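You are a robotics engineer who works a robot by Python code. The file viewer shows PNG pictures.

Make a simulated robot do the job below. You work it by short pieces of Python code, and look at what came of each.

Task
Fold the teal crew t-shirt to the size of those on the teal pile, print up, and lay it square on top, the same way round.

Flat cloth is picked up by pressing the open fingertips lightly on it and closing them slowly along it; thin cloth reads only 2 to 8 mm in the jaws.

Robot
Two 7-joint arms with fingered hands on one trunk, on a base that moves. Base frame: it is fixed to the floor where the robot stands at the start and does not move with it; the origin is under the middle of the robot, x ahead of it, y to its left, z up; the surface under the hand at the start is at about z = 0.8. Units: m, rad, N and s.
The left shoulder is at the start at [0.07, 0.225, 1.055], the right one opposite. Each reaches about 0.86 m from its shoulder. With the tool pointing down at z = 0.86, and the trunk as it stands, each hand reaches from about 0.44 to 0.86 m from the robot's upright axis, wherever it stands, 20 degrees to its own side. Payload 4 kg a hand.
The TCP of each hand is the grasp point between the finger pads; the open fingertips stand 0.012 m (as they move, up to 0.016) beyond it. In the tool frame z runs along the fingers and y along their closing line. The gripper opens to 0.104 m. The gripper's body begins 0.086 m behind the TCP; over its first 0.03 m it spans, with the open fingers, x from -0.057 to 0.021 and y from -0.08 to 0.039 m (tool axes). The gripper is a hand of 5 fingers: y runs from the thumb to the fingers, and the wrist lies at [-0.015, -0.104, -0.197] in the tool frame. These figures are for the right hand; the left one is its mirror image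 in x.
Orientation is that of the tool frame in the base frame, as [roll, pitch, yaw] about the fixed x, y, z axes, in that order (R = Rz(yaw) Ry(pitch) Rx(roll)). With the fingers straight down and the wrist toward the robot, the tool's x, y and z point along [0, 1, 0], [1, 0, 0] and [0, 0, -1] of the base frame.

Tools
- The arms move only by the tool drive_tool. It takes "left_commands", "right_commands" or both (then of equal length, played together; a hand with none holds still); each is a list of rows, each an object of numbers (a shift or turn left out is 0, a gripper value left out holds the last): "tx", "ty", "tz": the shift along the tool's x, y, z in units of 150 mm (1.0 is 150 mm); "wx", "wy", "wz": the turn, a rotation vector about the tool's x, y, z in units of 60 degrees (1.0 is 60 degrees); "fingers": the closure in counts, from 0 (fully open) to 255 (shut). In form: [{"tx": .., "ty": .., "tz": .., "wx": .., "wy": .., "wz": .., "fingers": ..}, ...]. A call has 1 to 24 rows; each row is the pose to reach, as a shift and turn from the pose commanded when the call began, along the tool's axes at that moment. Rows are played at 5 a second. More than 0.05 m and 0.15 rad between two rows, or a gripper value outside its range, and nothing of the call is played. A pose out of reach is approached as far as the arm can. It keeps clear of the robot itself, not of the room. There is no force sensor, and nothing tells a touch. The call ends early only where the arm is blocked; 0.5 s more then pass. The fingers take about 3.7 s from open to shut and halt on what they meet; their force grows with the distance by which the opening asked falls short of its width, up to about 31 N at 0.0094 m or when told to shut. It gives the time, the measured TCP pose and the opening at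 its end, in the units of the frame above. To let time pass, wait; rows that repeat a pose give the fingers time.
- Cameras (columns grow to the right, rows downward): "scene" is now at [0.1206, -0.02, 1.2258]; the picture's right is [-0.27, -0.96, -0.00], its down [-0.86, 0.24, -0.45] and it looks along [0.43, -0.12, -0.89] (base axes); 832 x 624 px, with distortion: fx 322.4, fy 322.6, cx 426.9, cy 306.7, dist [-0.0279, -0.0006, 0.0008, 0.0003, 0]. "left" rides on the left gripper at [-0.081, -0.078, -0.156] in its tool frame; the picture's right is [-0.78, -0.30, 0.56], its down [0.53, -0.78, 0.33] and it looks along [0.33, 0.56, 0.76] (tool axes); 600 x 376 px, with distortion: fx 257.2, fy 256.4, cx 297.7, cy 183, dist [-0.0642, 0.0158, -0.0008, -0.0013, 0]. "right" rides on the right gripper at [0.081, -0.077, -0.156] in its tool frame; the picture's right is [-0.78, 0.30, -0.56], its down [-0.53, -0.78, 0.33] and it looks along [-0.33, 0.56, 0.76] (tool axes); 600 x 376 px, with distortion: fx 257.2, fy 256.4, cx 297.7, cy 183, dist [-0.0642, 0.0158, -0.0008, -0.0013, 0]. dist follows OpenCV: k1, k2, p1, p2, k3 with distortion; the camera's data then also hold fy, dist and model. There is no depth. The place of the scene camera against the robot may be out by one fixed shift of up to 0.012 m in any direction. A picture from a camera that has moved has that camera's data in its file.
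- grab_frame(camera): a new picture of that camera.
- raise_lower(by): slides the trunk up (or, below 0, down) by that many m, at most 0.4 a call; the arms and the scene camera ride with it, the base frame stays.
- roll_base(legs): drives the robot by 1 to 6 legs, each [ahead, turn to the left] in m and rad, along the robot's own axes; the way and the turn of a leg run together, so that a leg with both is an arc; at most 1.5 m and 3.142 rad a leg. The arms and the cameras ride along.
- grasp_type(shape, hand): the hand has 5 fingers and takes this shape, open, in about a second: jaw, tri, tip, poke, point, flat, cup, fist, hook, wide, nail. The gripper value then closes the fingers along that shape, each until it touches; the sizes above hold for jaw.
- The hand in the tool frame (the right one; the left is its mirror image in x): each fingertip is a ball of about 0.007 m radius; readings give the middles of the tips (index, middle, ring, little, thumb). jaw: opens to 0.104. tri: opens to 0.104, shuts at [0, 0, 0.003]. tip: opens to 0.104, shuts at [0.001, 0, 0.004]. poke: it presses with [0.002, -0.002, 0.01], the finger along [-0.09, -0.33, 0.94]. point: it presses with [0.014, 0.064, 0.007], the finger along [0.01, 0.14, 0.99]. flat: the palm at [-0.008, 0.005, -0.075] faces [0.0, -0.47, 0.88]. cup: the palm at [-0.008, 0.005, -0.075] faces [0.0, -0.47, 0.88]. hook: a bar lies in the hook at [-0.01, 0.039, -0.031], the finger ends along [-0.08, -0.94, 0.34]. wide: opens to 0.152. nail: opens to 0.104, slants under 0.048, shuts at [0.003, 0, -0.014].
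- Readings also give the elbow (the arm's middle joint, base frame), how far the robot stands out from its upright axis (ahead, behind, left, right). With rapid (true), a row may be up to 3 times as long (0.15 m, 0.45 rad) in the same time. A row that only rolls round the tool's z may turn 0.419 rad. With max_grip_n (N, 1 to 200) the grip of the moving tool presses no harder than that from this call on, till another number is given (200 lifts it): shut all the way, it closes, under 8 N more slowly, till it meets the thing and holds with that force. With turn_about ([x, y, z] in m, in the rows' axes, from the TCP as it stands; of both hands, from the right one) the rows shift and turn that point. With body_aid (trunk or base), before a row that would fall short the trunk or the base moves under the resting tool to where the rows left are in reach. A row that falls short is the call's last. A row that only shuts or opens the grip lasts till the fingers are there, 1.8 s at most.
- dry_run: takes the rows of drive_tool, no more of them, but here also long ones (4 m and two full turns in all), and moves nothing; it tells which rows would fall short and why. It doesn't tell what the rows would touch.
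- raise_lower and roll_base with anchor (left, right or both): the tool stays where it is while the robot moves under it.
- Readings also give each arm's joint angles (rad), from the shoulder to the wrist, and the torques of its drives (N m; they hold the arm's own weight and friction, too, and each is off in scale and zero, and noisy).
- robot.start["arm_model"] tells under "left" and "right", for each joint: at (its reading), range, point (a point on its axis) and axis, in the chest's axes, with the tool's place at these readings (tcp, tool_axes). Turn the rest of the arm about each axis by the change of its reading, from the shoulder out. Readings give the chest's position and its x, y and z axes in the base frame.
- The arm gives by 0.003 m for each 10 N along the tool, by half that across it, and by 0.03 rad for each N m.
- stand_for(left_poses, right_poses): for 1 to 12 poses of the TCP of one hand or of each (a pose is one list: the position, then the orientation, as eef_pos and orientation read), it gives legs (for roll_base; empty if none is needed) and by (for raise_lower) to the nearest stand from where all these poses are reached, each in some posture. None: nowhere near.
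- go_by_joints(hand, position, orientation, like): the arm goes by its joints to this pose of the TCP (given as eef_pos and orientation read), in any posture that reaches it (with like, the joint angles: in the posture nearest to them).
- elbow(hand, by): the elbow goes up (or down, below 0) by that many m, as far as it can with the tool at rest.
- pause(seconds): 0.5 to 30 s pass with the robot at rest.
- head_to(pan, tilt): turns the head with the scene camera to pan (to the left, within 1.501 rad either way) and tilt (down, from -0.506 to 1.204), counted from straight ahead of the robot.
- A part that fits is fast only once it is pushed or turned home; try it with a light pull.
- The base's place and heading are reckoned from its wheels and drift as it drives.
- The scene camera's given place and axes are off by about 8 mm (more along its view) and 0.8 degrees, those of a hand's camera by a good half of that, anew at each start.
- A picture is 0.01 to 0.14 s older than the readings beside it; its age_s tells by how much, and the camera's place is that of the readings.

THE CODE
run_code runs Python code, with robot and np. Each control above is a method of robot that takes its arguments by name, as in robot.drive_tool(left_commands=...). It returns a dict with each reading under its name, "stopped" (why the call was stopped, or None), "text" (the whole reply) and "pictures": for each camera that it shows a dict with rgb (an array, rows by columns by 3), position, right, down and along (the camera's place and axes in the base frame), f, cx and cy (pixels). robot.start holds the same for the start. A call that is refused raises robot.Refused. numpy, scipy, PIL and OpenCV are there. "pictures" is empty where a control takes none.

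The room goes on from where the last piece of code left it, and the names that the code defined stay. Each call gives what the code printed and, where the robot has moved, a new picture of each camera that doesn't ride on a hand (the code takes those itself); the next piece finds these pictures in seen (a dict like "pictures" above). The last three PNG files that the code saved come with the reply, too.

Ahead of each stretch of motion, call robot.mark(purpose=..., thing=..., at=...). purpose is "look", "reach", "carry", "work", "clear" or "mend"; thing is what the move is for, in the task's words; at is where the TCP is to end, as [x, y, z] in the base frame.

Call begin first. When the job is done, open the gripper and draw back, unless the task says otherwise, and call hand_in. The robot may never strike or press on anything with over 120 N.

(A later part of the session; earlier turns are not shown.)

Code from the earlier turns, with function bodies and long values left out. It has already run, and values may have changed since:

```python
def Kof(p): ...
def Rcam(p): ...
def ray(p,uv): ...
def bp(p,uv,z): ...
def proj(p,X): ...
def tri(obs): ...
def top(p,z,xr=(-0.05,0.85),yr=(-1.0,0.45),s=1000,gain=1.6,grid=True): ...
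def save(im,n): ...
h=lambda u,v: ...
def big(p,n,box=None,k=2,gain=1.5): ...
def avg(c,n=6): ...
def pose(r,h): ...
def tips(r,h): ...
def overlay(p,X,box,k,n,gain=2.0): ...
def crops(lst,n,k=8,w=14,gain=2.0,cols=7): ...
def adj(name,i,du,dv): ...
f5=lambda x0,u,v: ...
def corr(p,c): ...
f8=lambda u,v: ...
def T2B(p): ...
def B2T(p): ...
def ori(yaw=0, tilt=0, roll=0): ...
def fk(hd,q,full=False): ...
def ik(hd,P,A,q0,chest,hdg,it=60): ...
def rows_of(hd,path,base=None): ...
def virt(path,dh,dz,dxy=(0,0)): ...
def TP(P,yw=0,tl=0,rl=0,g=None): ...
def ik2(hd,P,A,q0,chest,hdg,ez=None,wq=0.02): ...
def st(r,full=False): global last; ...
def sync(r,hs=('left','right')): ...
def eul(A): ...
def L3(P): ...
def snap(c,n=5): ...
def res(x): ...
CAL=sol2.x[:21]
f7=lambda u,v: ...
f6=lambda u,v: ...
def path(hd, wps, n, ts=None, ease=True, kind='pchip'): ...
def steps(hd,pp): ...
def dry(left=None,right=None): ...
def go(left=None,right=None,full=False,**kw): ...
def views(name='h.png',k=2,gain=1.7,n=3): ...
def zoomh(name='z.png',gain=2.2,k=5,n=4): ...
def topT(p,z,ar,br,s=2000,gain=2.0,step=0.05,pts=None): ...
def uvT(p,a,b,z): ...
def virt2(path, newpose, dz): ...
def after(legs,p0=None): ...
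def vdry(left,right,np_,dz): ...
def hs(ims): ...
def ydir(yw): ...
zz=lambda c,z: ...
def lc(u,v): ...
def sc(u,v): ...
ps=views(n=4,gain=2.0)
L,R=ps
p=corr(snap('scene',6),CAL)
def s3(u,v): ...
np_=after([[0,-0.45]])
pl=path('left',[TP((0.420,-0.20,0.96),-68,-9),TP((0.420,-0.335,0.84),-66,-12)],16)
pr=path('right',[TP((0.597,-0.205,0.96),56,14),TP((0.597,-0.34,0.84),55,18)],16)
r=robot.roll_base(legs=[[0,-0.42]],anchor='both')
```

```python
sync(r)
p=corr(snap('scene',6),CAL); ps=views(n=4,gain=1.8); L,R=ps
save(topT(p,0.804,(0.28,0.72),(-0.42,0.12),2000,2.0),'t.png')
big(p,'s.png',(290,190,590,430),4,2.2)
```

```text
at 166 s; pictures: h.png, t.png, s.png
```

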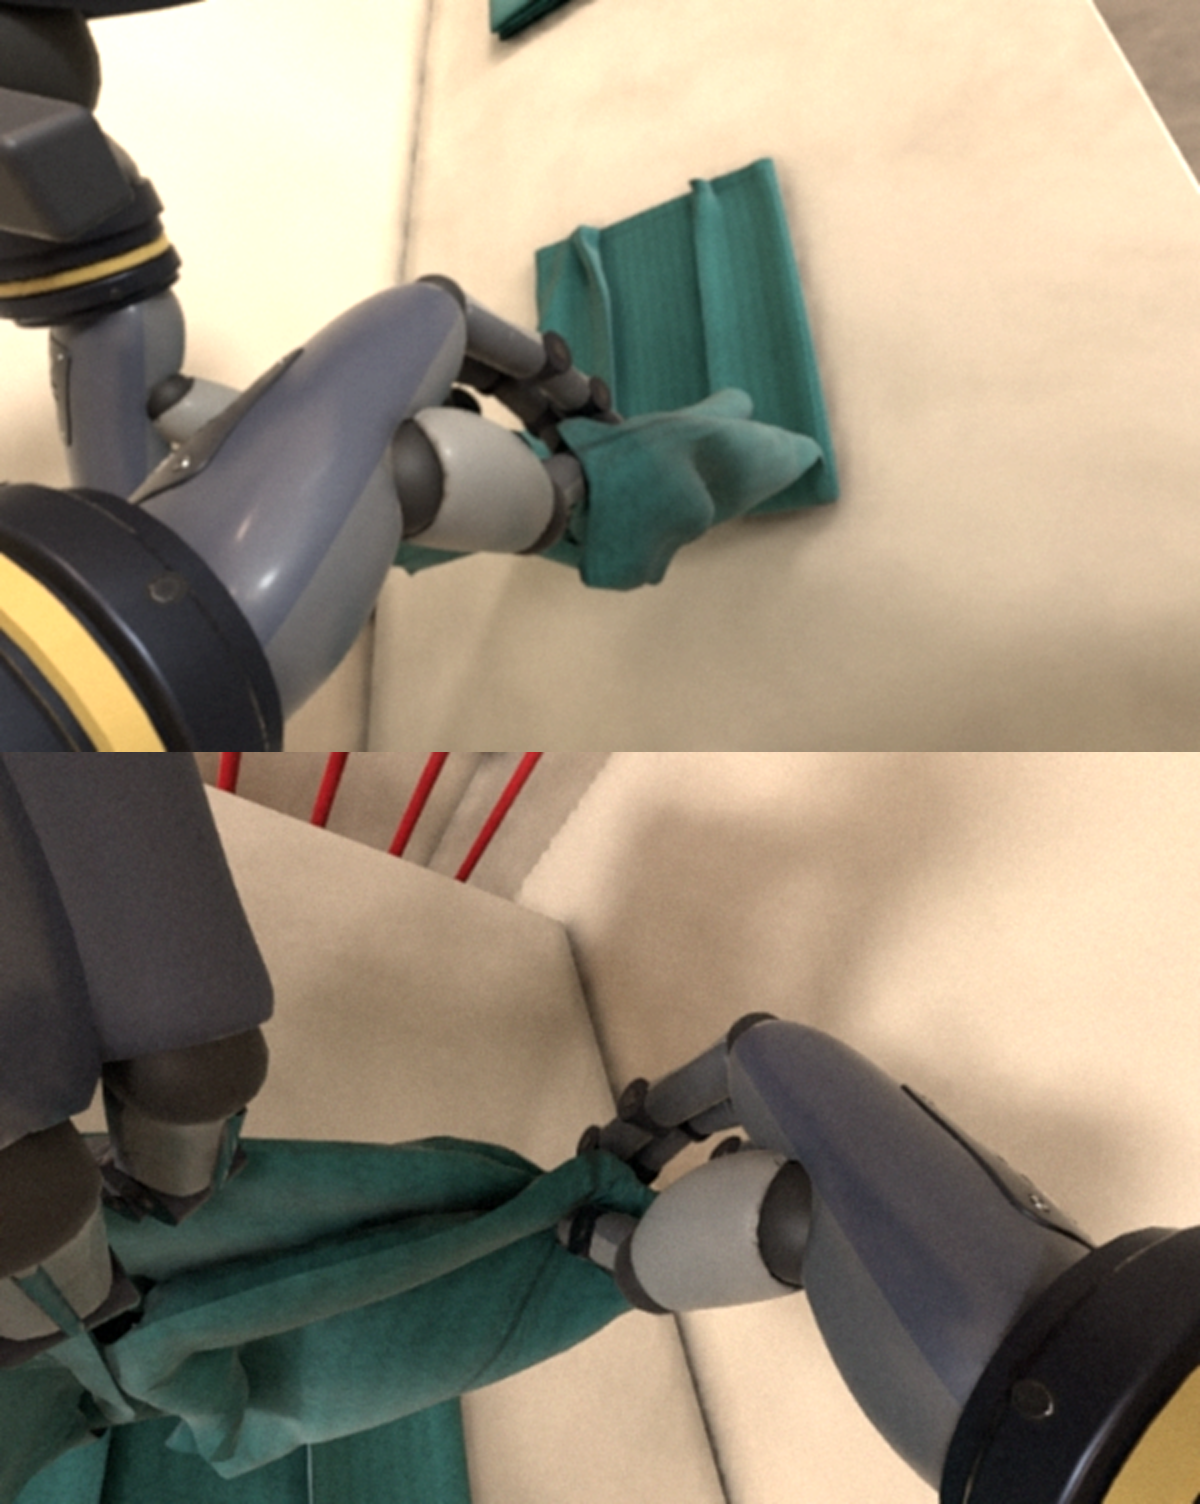

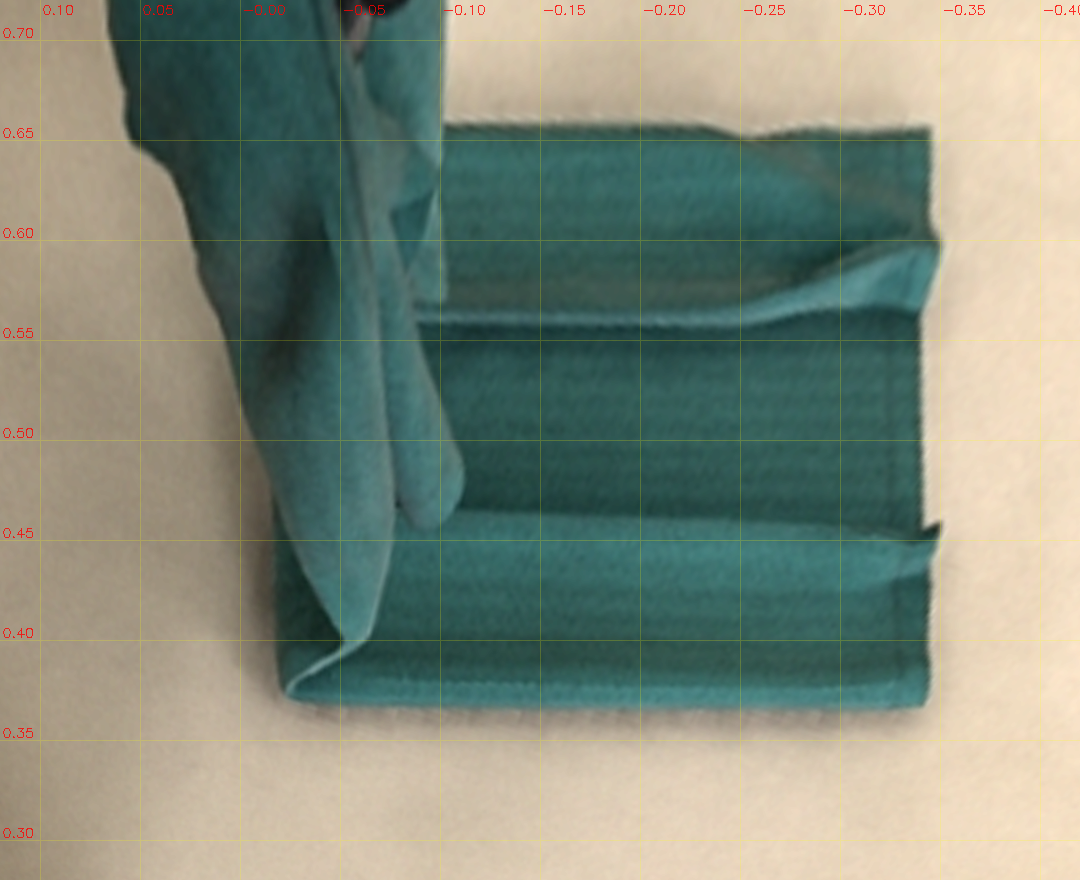

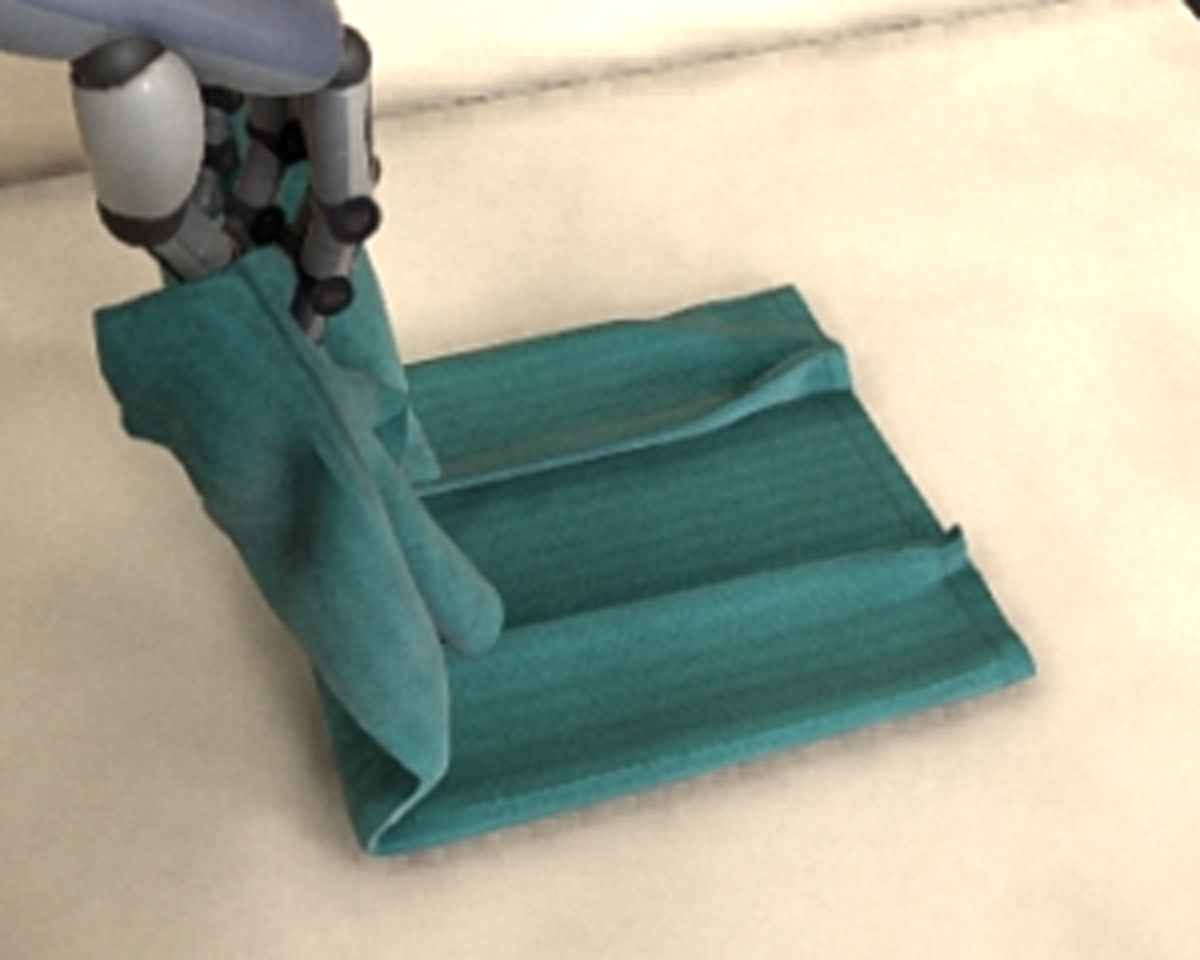

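```python
robot.mark(purpose='work',thing='teal crew t-shirt',at=[float(x) for x in T2B((0.42,-0.225,0.86)).ravel()])
pl=path('left',[TP((0.421,0.004,1.054),-69,-5),TP((0.420,0.0,1.038),-69,-6),TP((0.420,-0.05,1.005),-68,-7)],10,ts=[0.38,0.6,1.0],ease=False)
pr=path('right',[TP((0.597,0.002,1.055),58,9),TP((0.597,-0.003,1.039),58,10),TP((0.597,-0.053,1.005),57,12)],10,ts=[0.38,0.6,1.0],ease=False)
dry(pl,pr)
r=go(pl,pr)
p=corr(snap('scene',6),CAL); ps=views(n=4,gain=1.8); L,R=ps
save(topT(p,0.804,(0.28,0.72),(-0.42,0.12),2000,2.0),'t.png')
big(p,'s.png',(290,190,590,430),4,2.2)
```

```text
every row is in reach
left max step [0.02  0.009]
right max step [0.02  0.011]
t 168.3 stopped None base [-0.0092, 0.0211, -0.463] chest [-0.0085, 0.0207, 1.1492]
  left T [ 0.4202 -0.0505  1.0042] err [ 0.2 -0.5 -0.8] [ 0.001  0.    -0.004] w 0.0032 elbow [0.43 0.3  1.07] q [1.234, 0.595, -0.962, 2.128, 1.281, -1.604, 0.466]
  right T [ 0.5966 -0.0532  1.0043] err [-0.4 -0.2 -0.7] [ 0.001  0.001 -0.002] w 0.0014 elbow [ 0.29 -0.36  1.12] q [1.482, 0.234, -1.335, 1.253, 1.691, -0.929, -0.358]
at 169 s; pictures: scene, h.png, t.png, s.png
```

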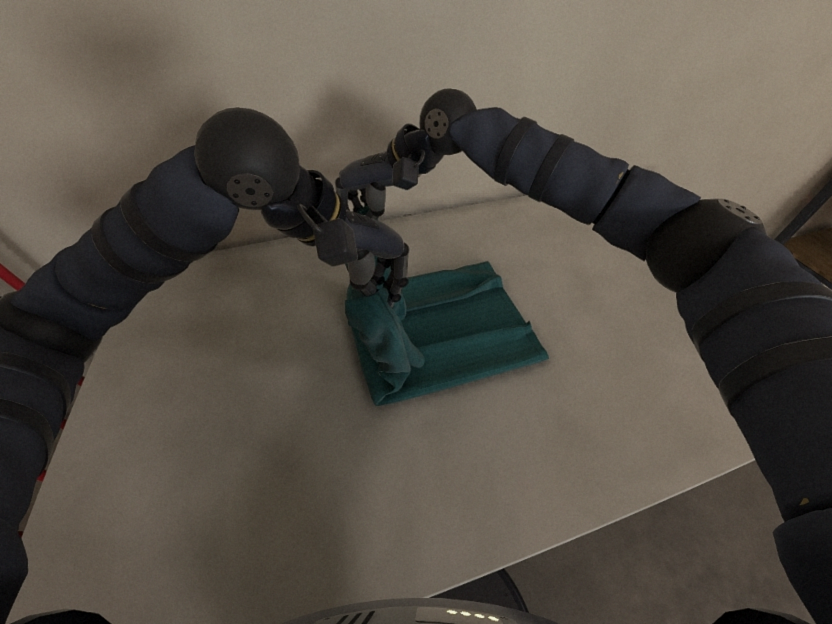

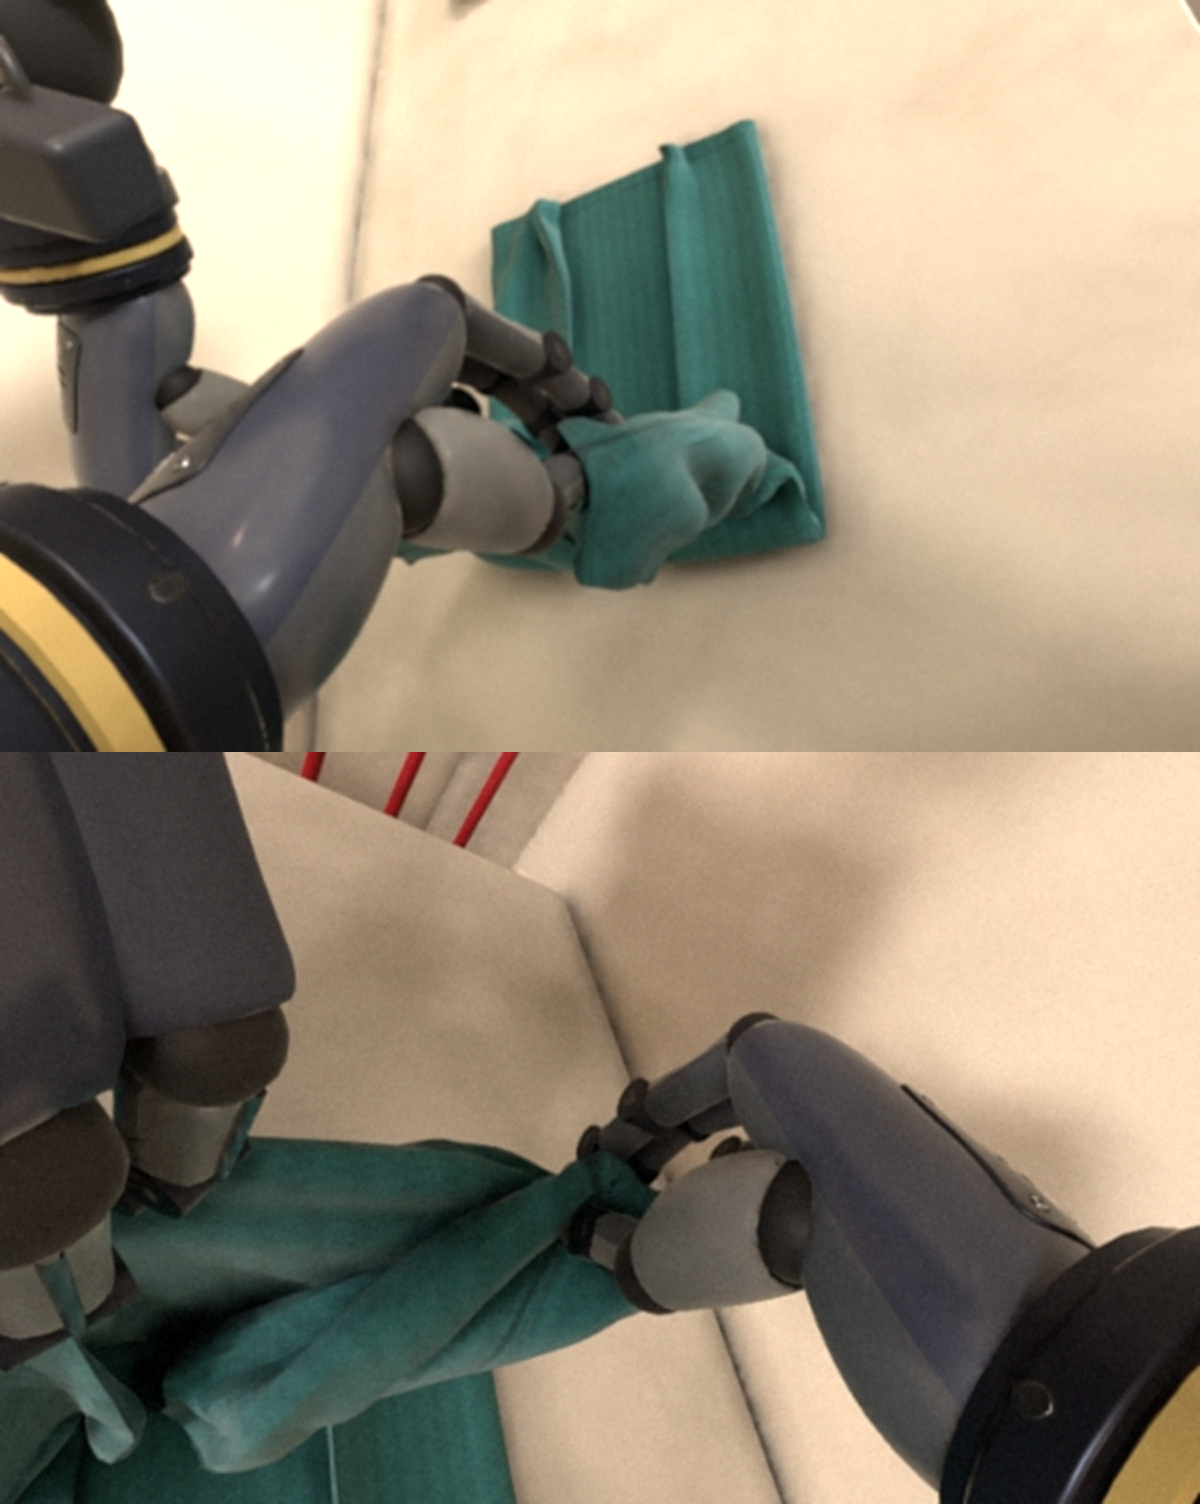

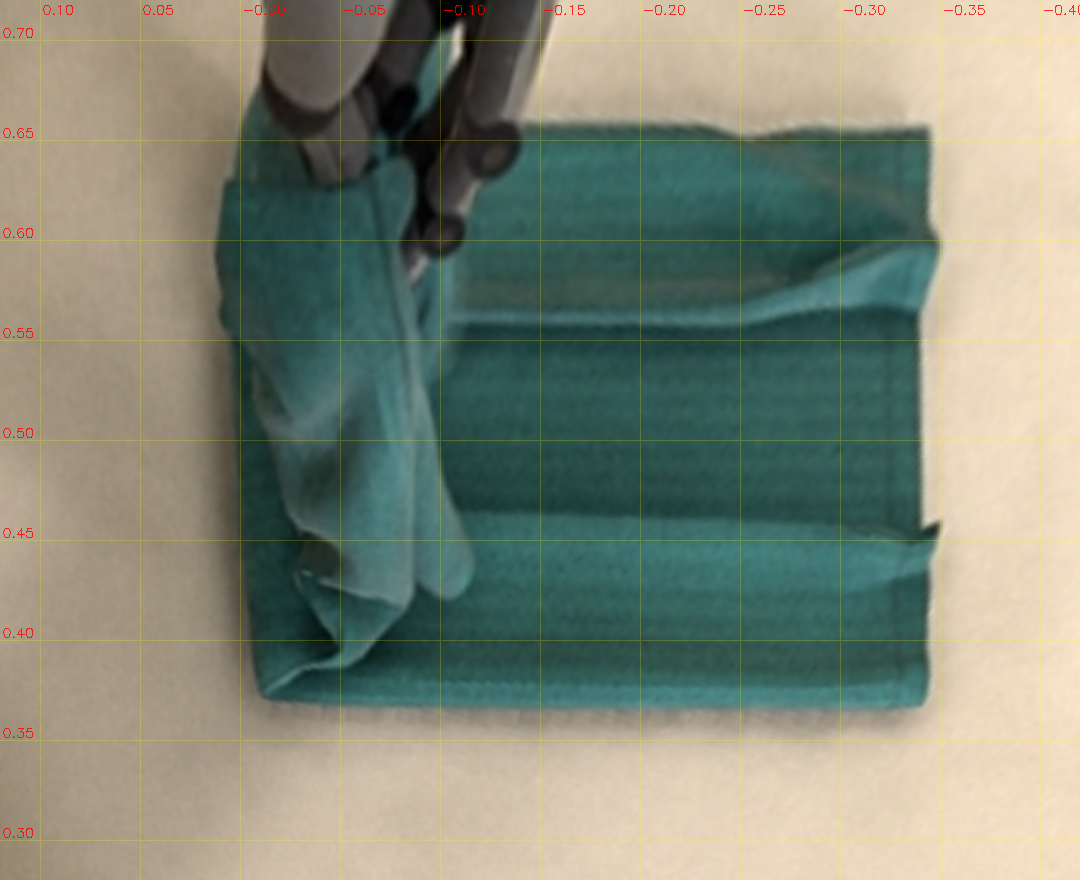

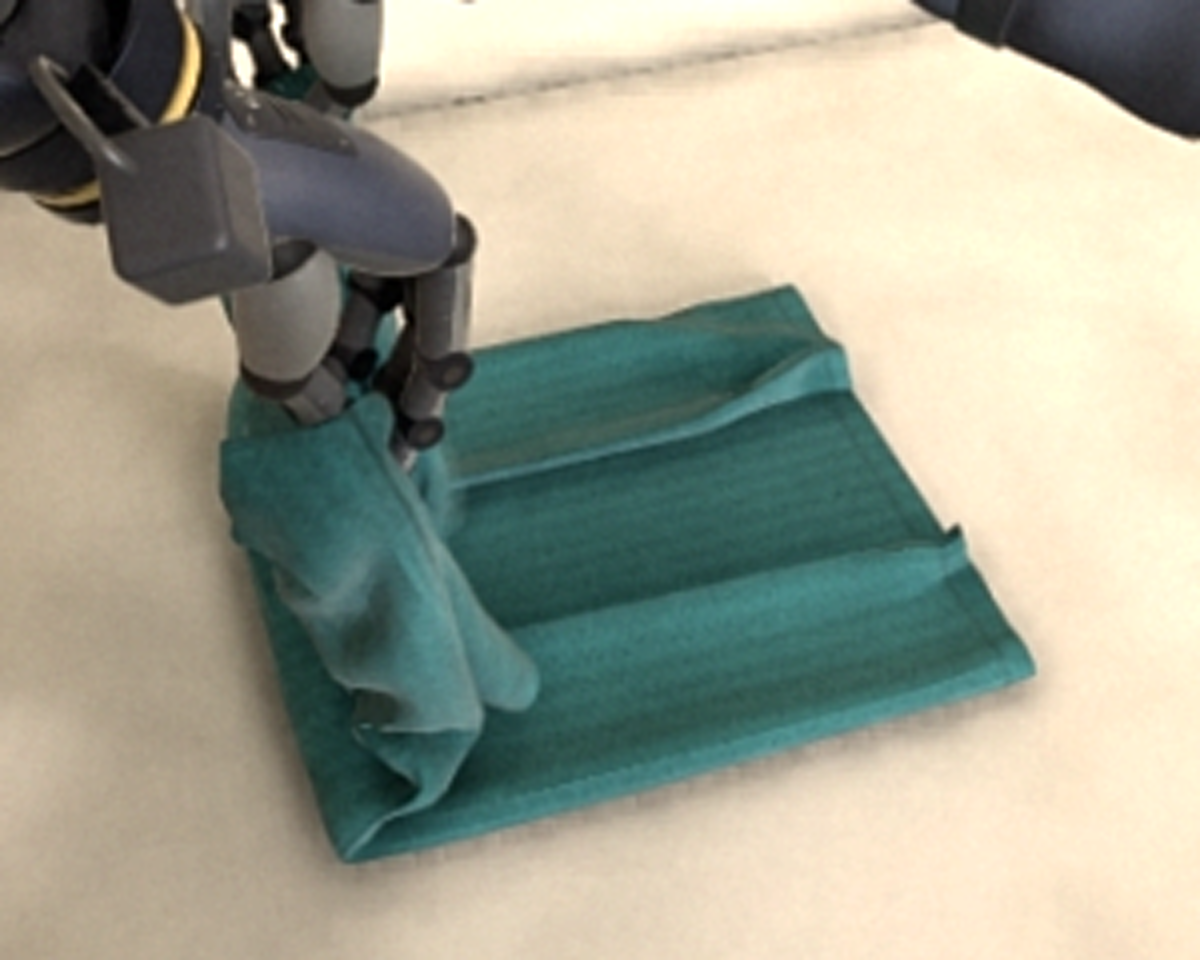

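```python
robot.mark(purpose='work',thing='teal crew t-shirt',at=[float(x) for x in T2B((0.418,-0.238,0.865)).ravel()])
pl=path('left',[TP((0.419,-0.16,0.955),-68,-10),TP((0.418,-0.238,0.865),-68,-14)],12)
pr=path('right',[TP((0.598,-0.163,0.955),56,16),TP((0.599,-0.241,0.865),56,20)],12)
dry(pl,pr)
r=go(pl,pr)
p=corr(snap('scene',6),CAL); ps=views(n=4,gain=1.8); L,R=ps
save(topT(p,0.82,(0.28,0.72),(-0.42,0.12),2000,2.0),'t.png')
big(p,'s.png',(290,190,590,430),4,2.2)
```

```text
every row is in reach
left max step [0.024 0.013]
right max step [0.024 0.014]
t 171.6 stopped None base [-0.0092, 0.0211, -0.463] chest [-0.0084, 0.0212, 1.1494]
  left T [ 0.419  -0.238   0.8654] err [ 1.  -0.   0.4] [-0.004  0.002 -0.002] w 0.0027 elbow [0.41 0.12 1.02] q [1.164, 0.044, -1.278, 1.487, 0.965, -1.417, 0.429]
  right T [ 0.5987 -0.2413  0.8644] err [-0.3 -0.3 -0.6] [ 0.001 -0.001 -0.002] w 0.0009 elbow [ 0.21 -0.43  1.02] q [1.108, 0.496, -1.107, 1.073, 1.939, -0.932, -1.073]
at 172 s; pictures: scene, h.png, t.png, s.png
```

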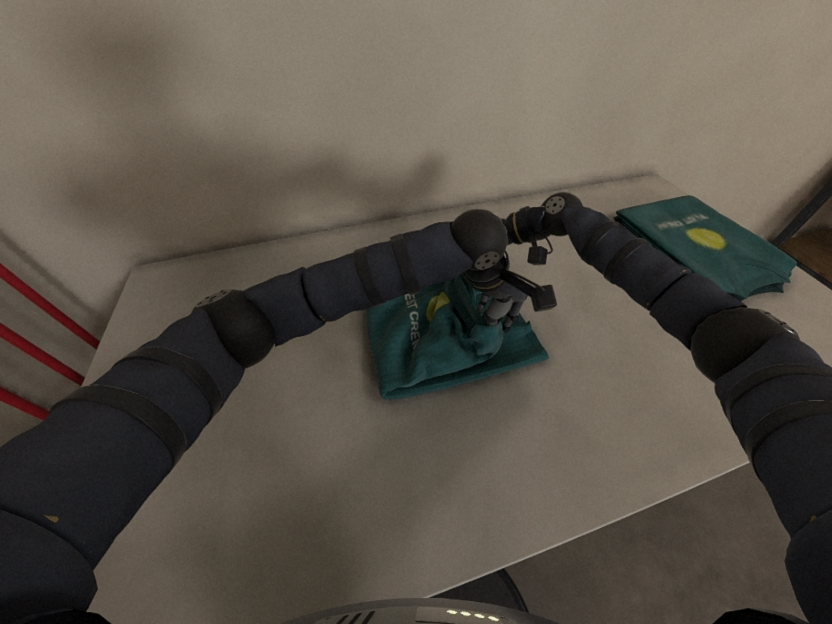

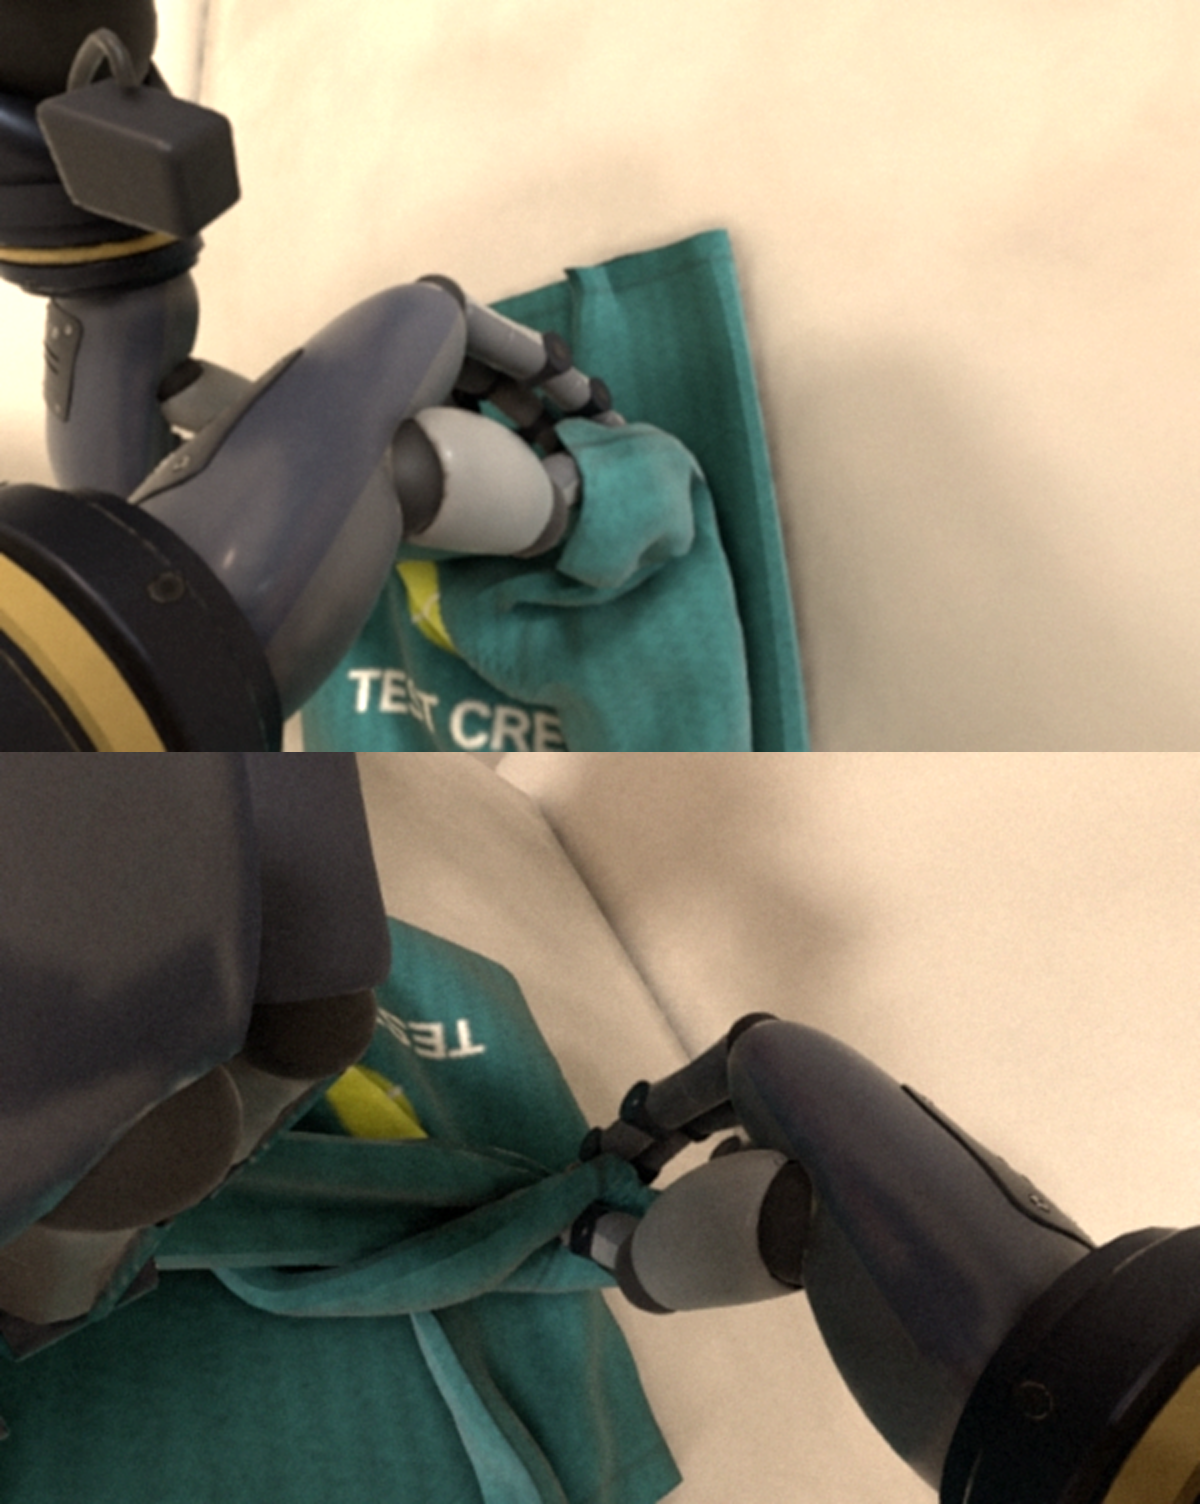

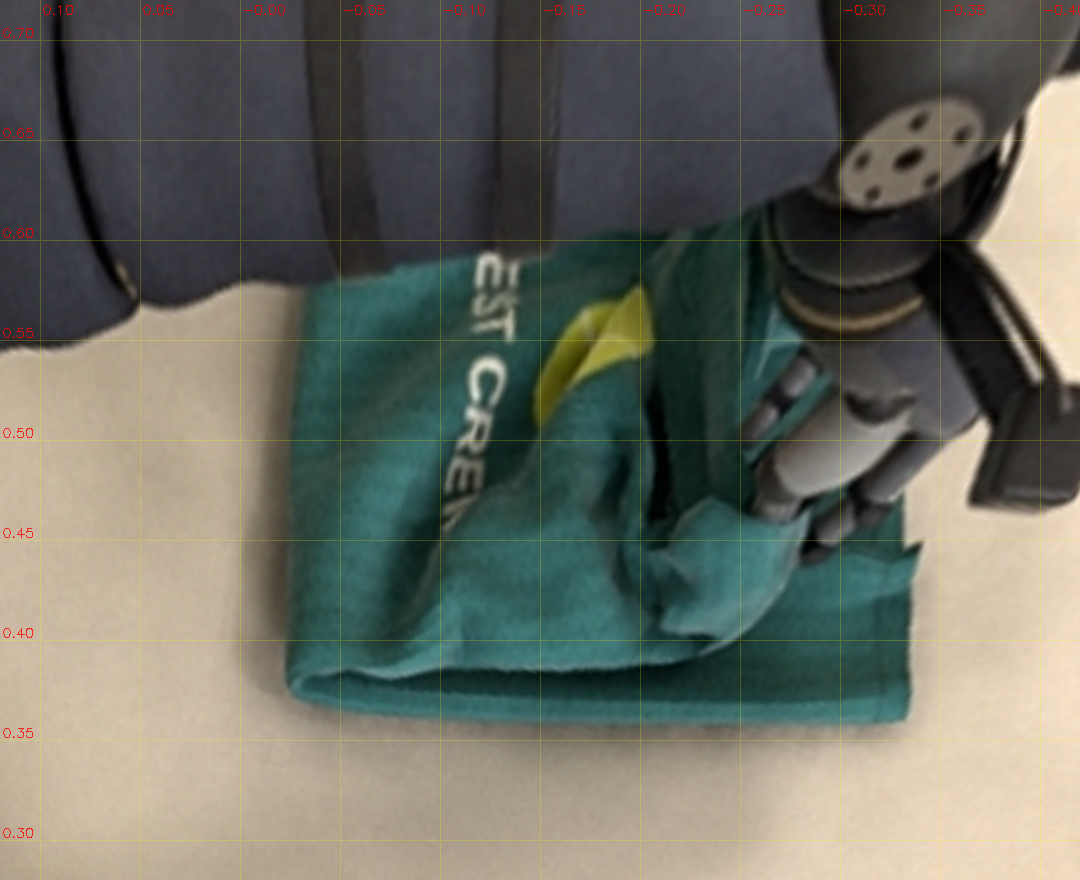

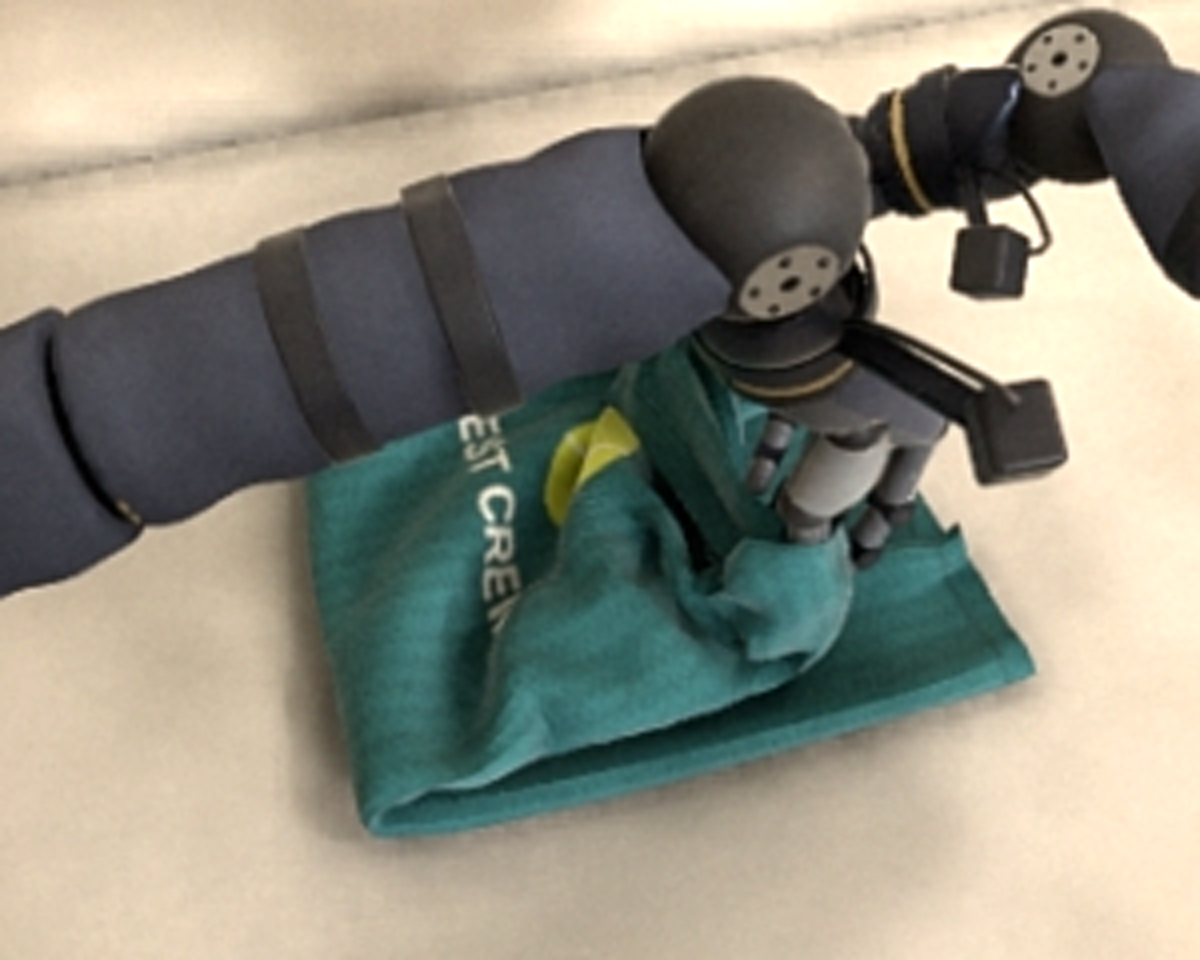

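```python
a=topT(p,0.832,(0.30,0.80),(-1.08,-0.68),2000,2.0)
b=topT(p,0.825,(0.28,0.78),(-0.38,0.02),2000,2.0)
save(hs([a,b]),'t.png')
a=topT(L,0.825,(0.30,0.70),(-0.38,0.02),2200,1.8); b=topT(R,0.825,(0.36,0.76),(-0.38,0.02),2200,2.4)
save(hs([a,b]),'u.png')
```

```text
at 172 s; pictures: t.png, u.png
```

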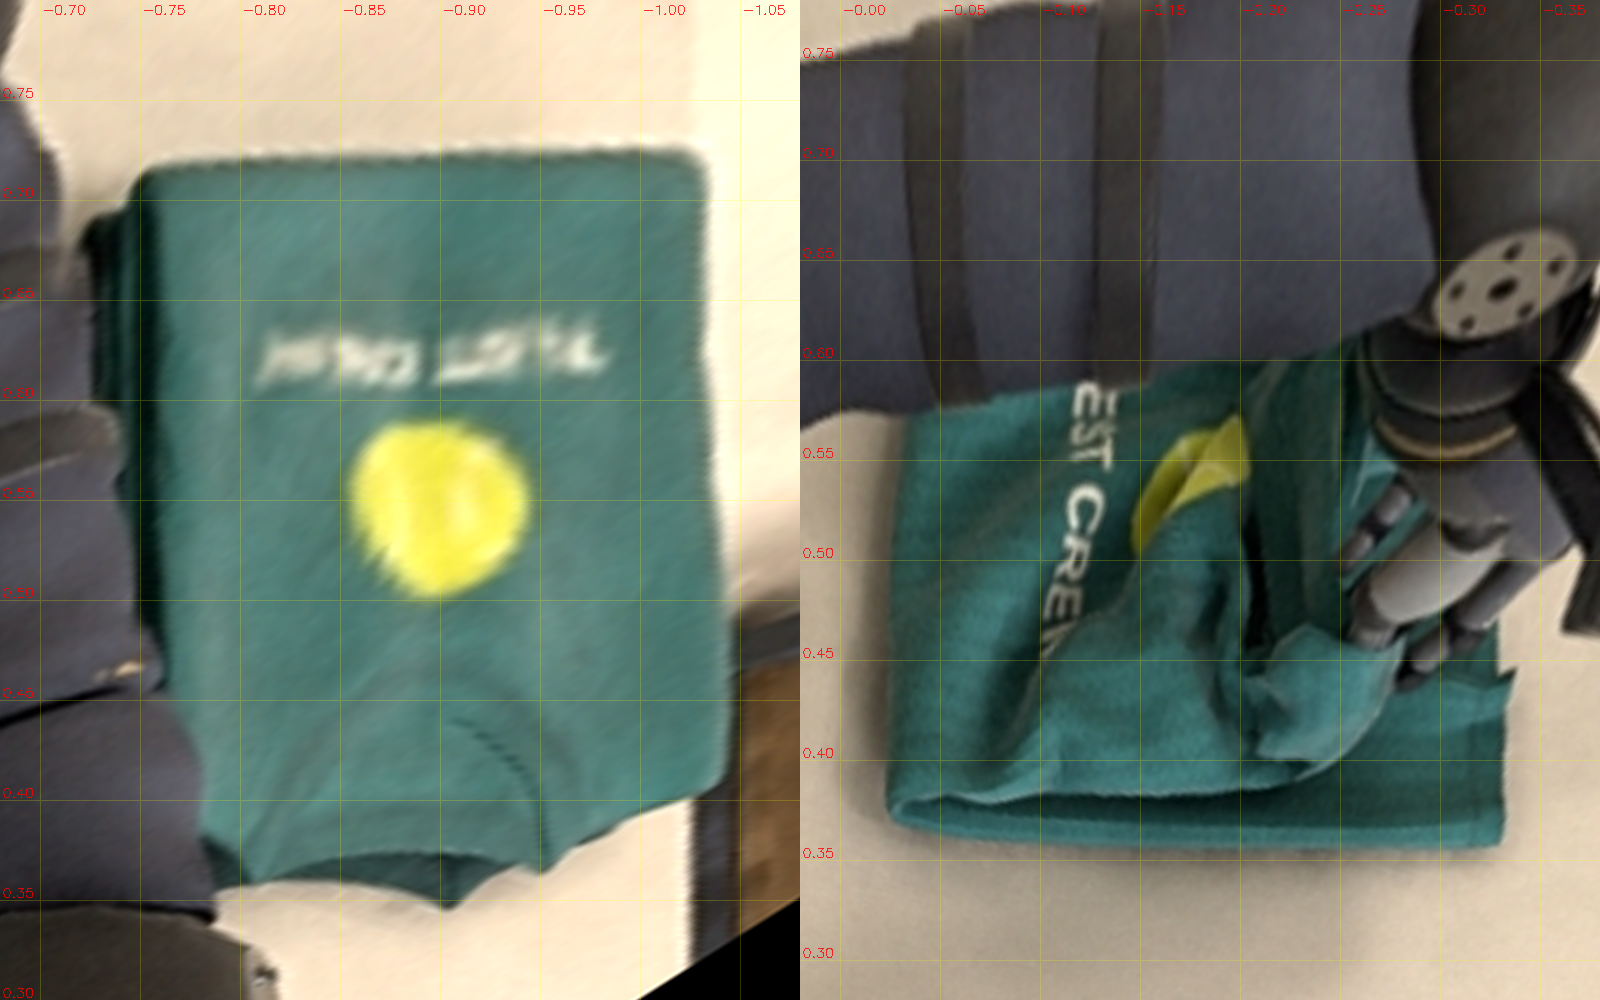

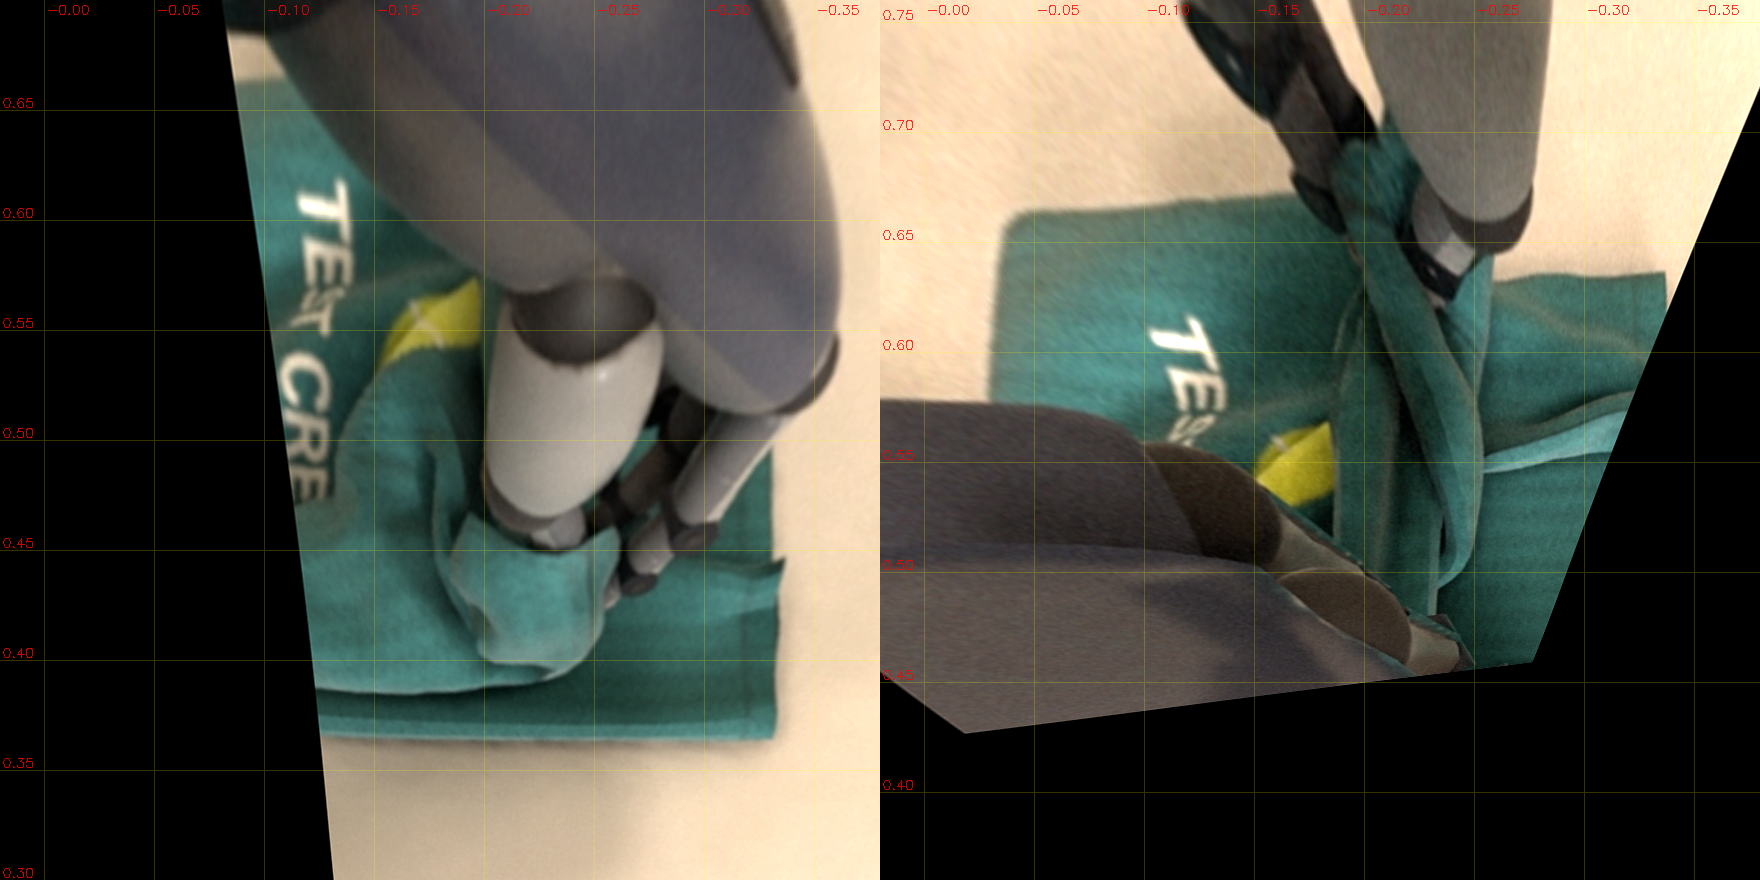

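```python
pl=path('left',[TP((0.419,-0.242,0.852),-68,-12,g=235),TP((0.424,-0.262,0.850),-68,-3,g=190),TP((0.429,-0.292,0.850),-68,6,g=150)],12,ts=[0.3,0.65,1.0],ease=False)
pr=path('right',[TP((0.598,-0.245,0.852),56,18,g=235),TP((0.591,-0.263,0.850),54,8,g=190),TP((0.583,-0.290,0.850),50,-2,g=150)],12,ts=[0.3,0.65,1.0],ease=False)
dry(pl,pr)
pl2=pl+path('left',[TP((0.429,-0.39,0.85),-68,8,g=150)],1); pr2=pr+path('right',[TP((0.583,-0.39,0.85),48,-4,g=150)],1)
dry(pl2,pr2)
```

```text
every row is in reach
left max step [0.008 0.044]
right max step [0.008 0.051]
every row is in reach
left max step [0.098 0.044]
right max step [0.1   0.051]
at 172 s; pictures: scene
```

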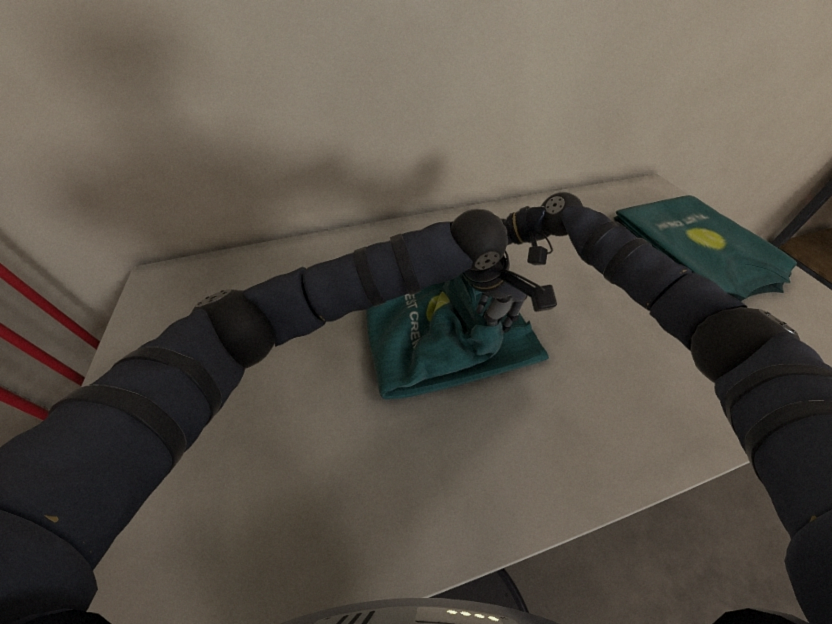

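```python
robot.mark(purpose='work',thing='teal crew t-shirt',at=[float(x) for x in T2B((0.429,-0.292,0.85)).ravel()])
r=go(pl[:7],pr[:7],full=True)
p=corr(snap('scene',6),CAL); ps=views(n=4,gain=1.8); L,R=ps
big(p,'s.png',(340,230,580,420),5,2.2)
```

```text
t 173.5 stopped None base [-0.0092, 0.0211, -0.463] chest [-0.0087, 0.0212, 1.1497]
  left T [ 0.4224 -0.2572  0.8506] err [-0.6  0.1  0.5] [0.001 0.    0.001] w 0.0236 elbow [0.4  0.14 1.  ] q [1.098, 0.075, -1.29, 1.536, 0.836, -1.264, 0.463]
     tips [[-0.0062, 0.0183, 0.0046], [0.0114, 0.0185, 0.004], [0.0285, 0.019, -0.0004], [0.0432, 0.0209, -0.0125], [0.0002, -0.0185, 0.003]] tq [14.96, -3.7, 6.58, 3.98, -0.39, 0.16, -0.05]
  right T [ 0.593  -0.2592  0.8502] err [ 0.5 -0.4  0.1] [ 0.002 -0.006 -0.003] w 0.0228 elbow [ 0.22 -0.43  1.04] q [1.187, 0.499, -1.232, 1.066, 1.845, -0.951, -0.942]
     tips [[0.0057, 0.0181, 0.0046], [-0.0109, 0.0196, 0.0027], [-0.0286, 0.0195, 0.0], [-0.0427, 0.0205, -0.0122], [0.0002, -0.0185, 0.003]] tq [19.59, 1.46, 6.21, 2.42, 0.57, 0.63, -0.08]
at 174 s; pictures: scene, h.png, s.png
```

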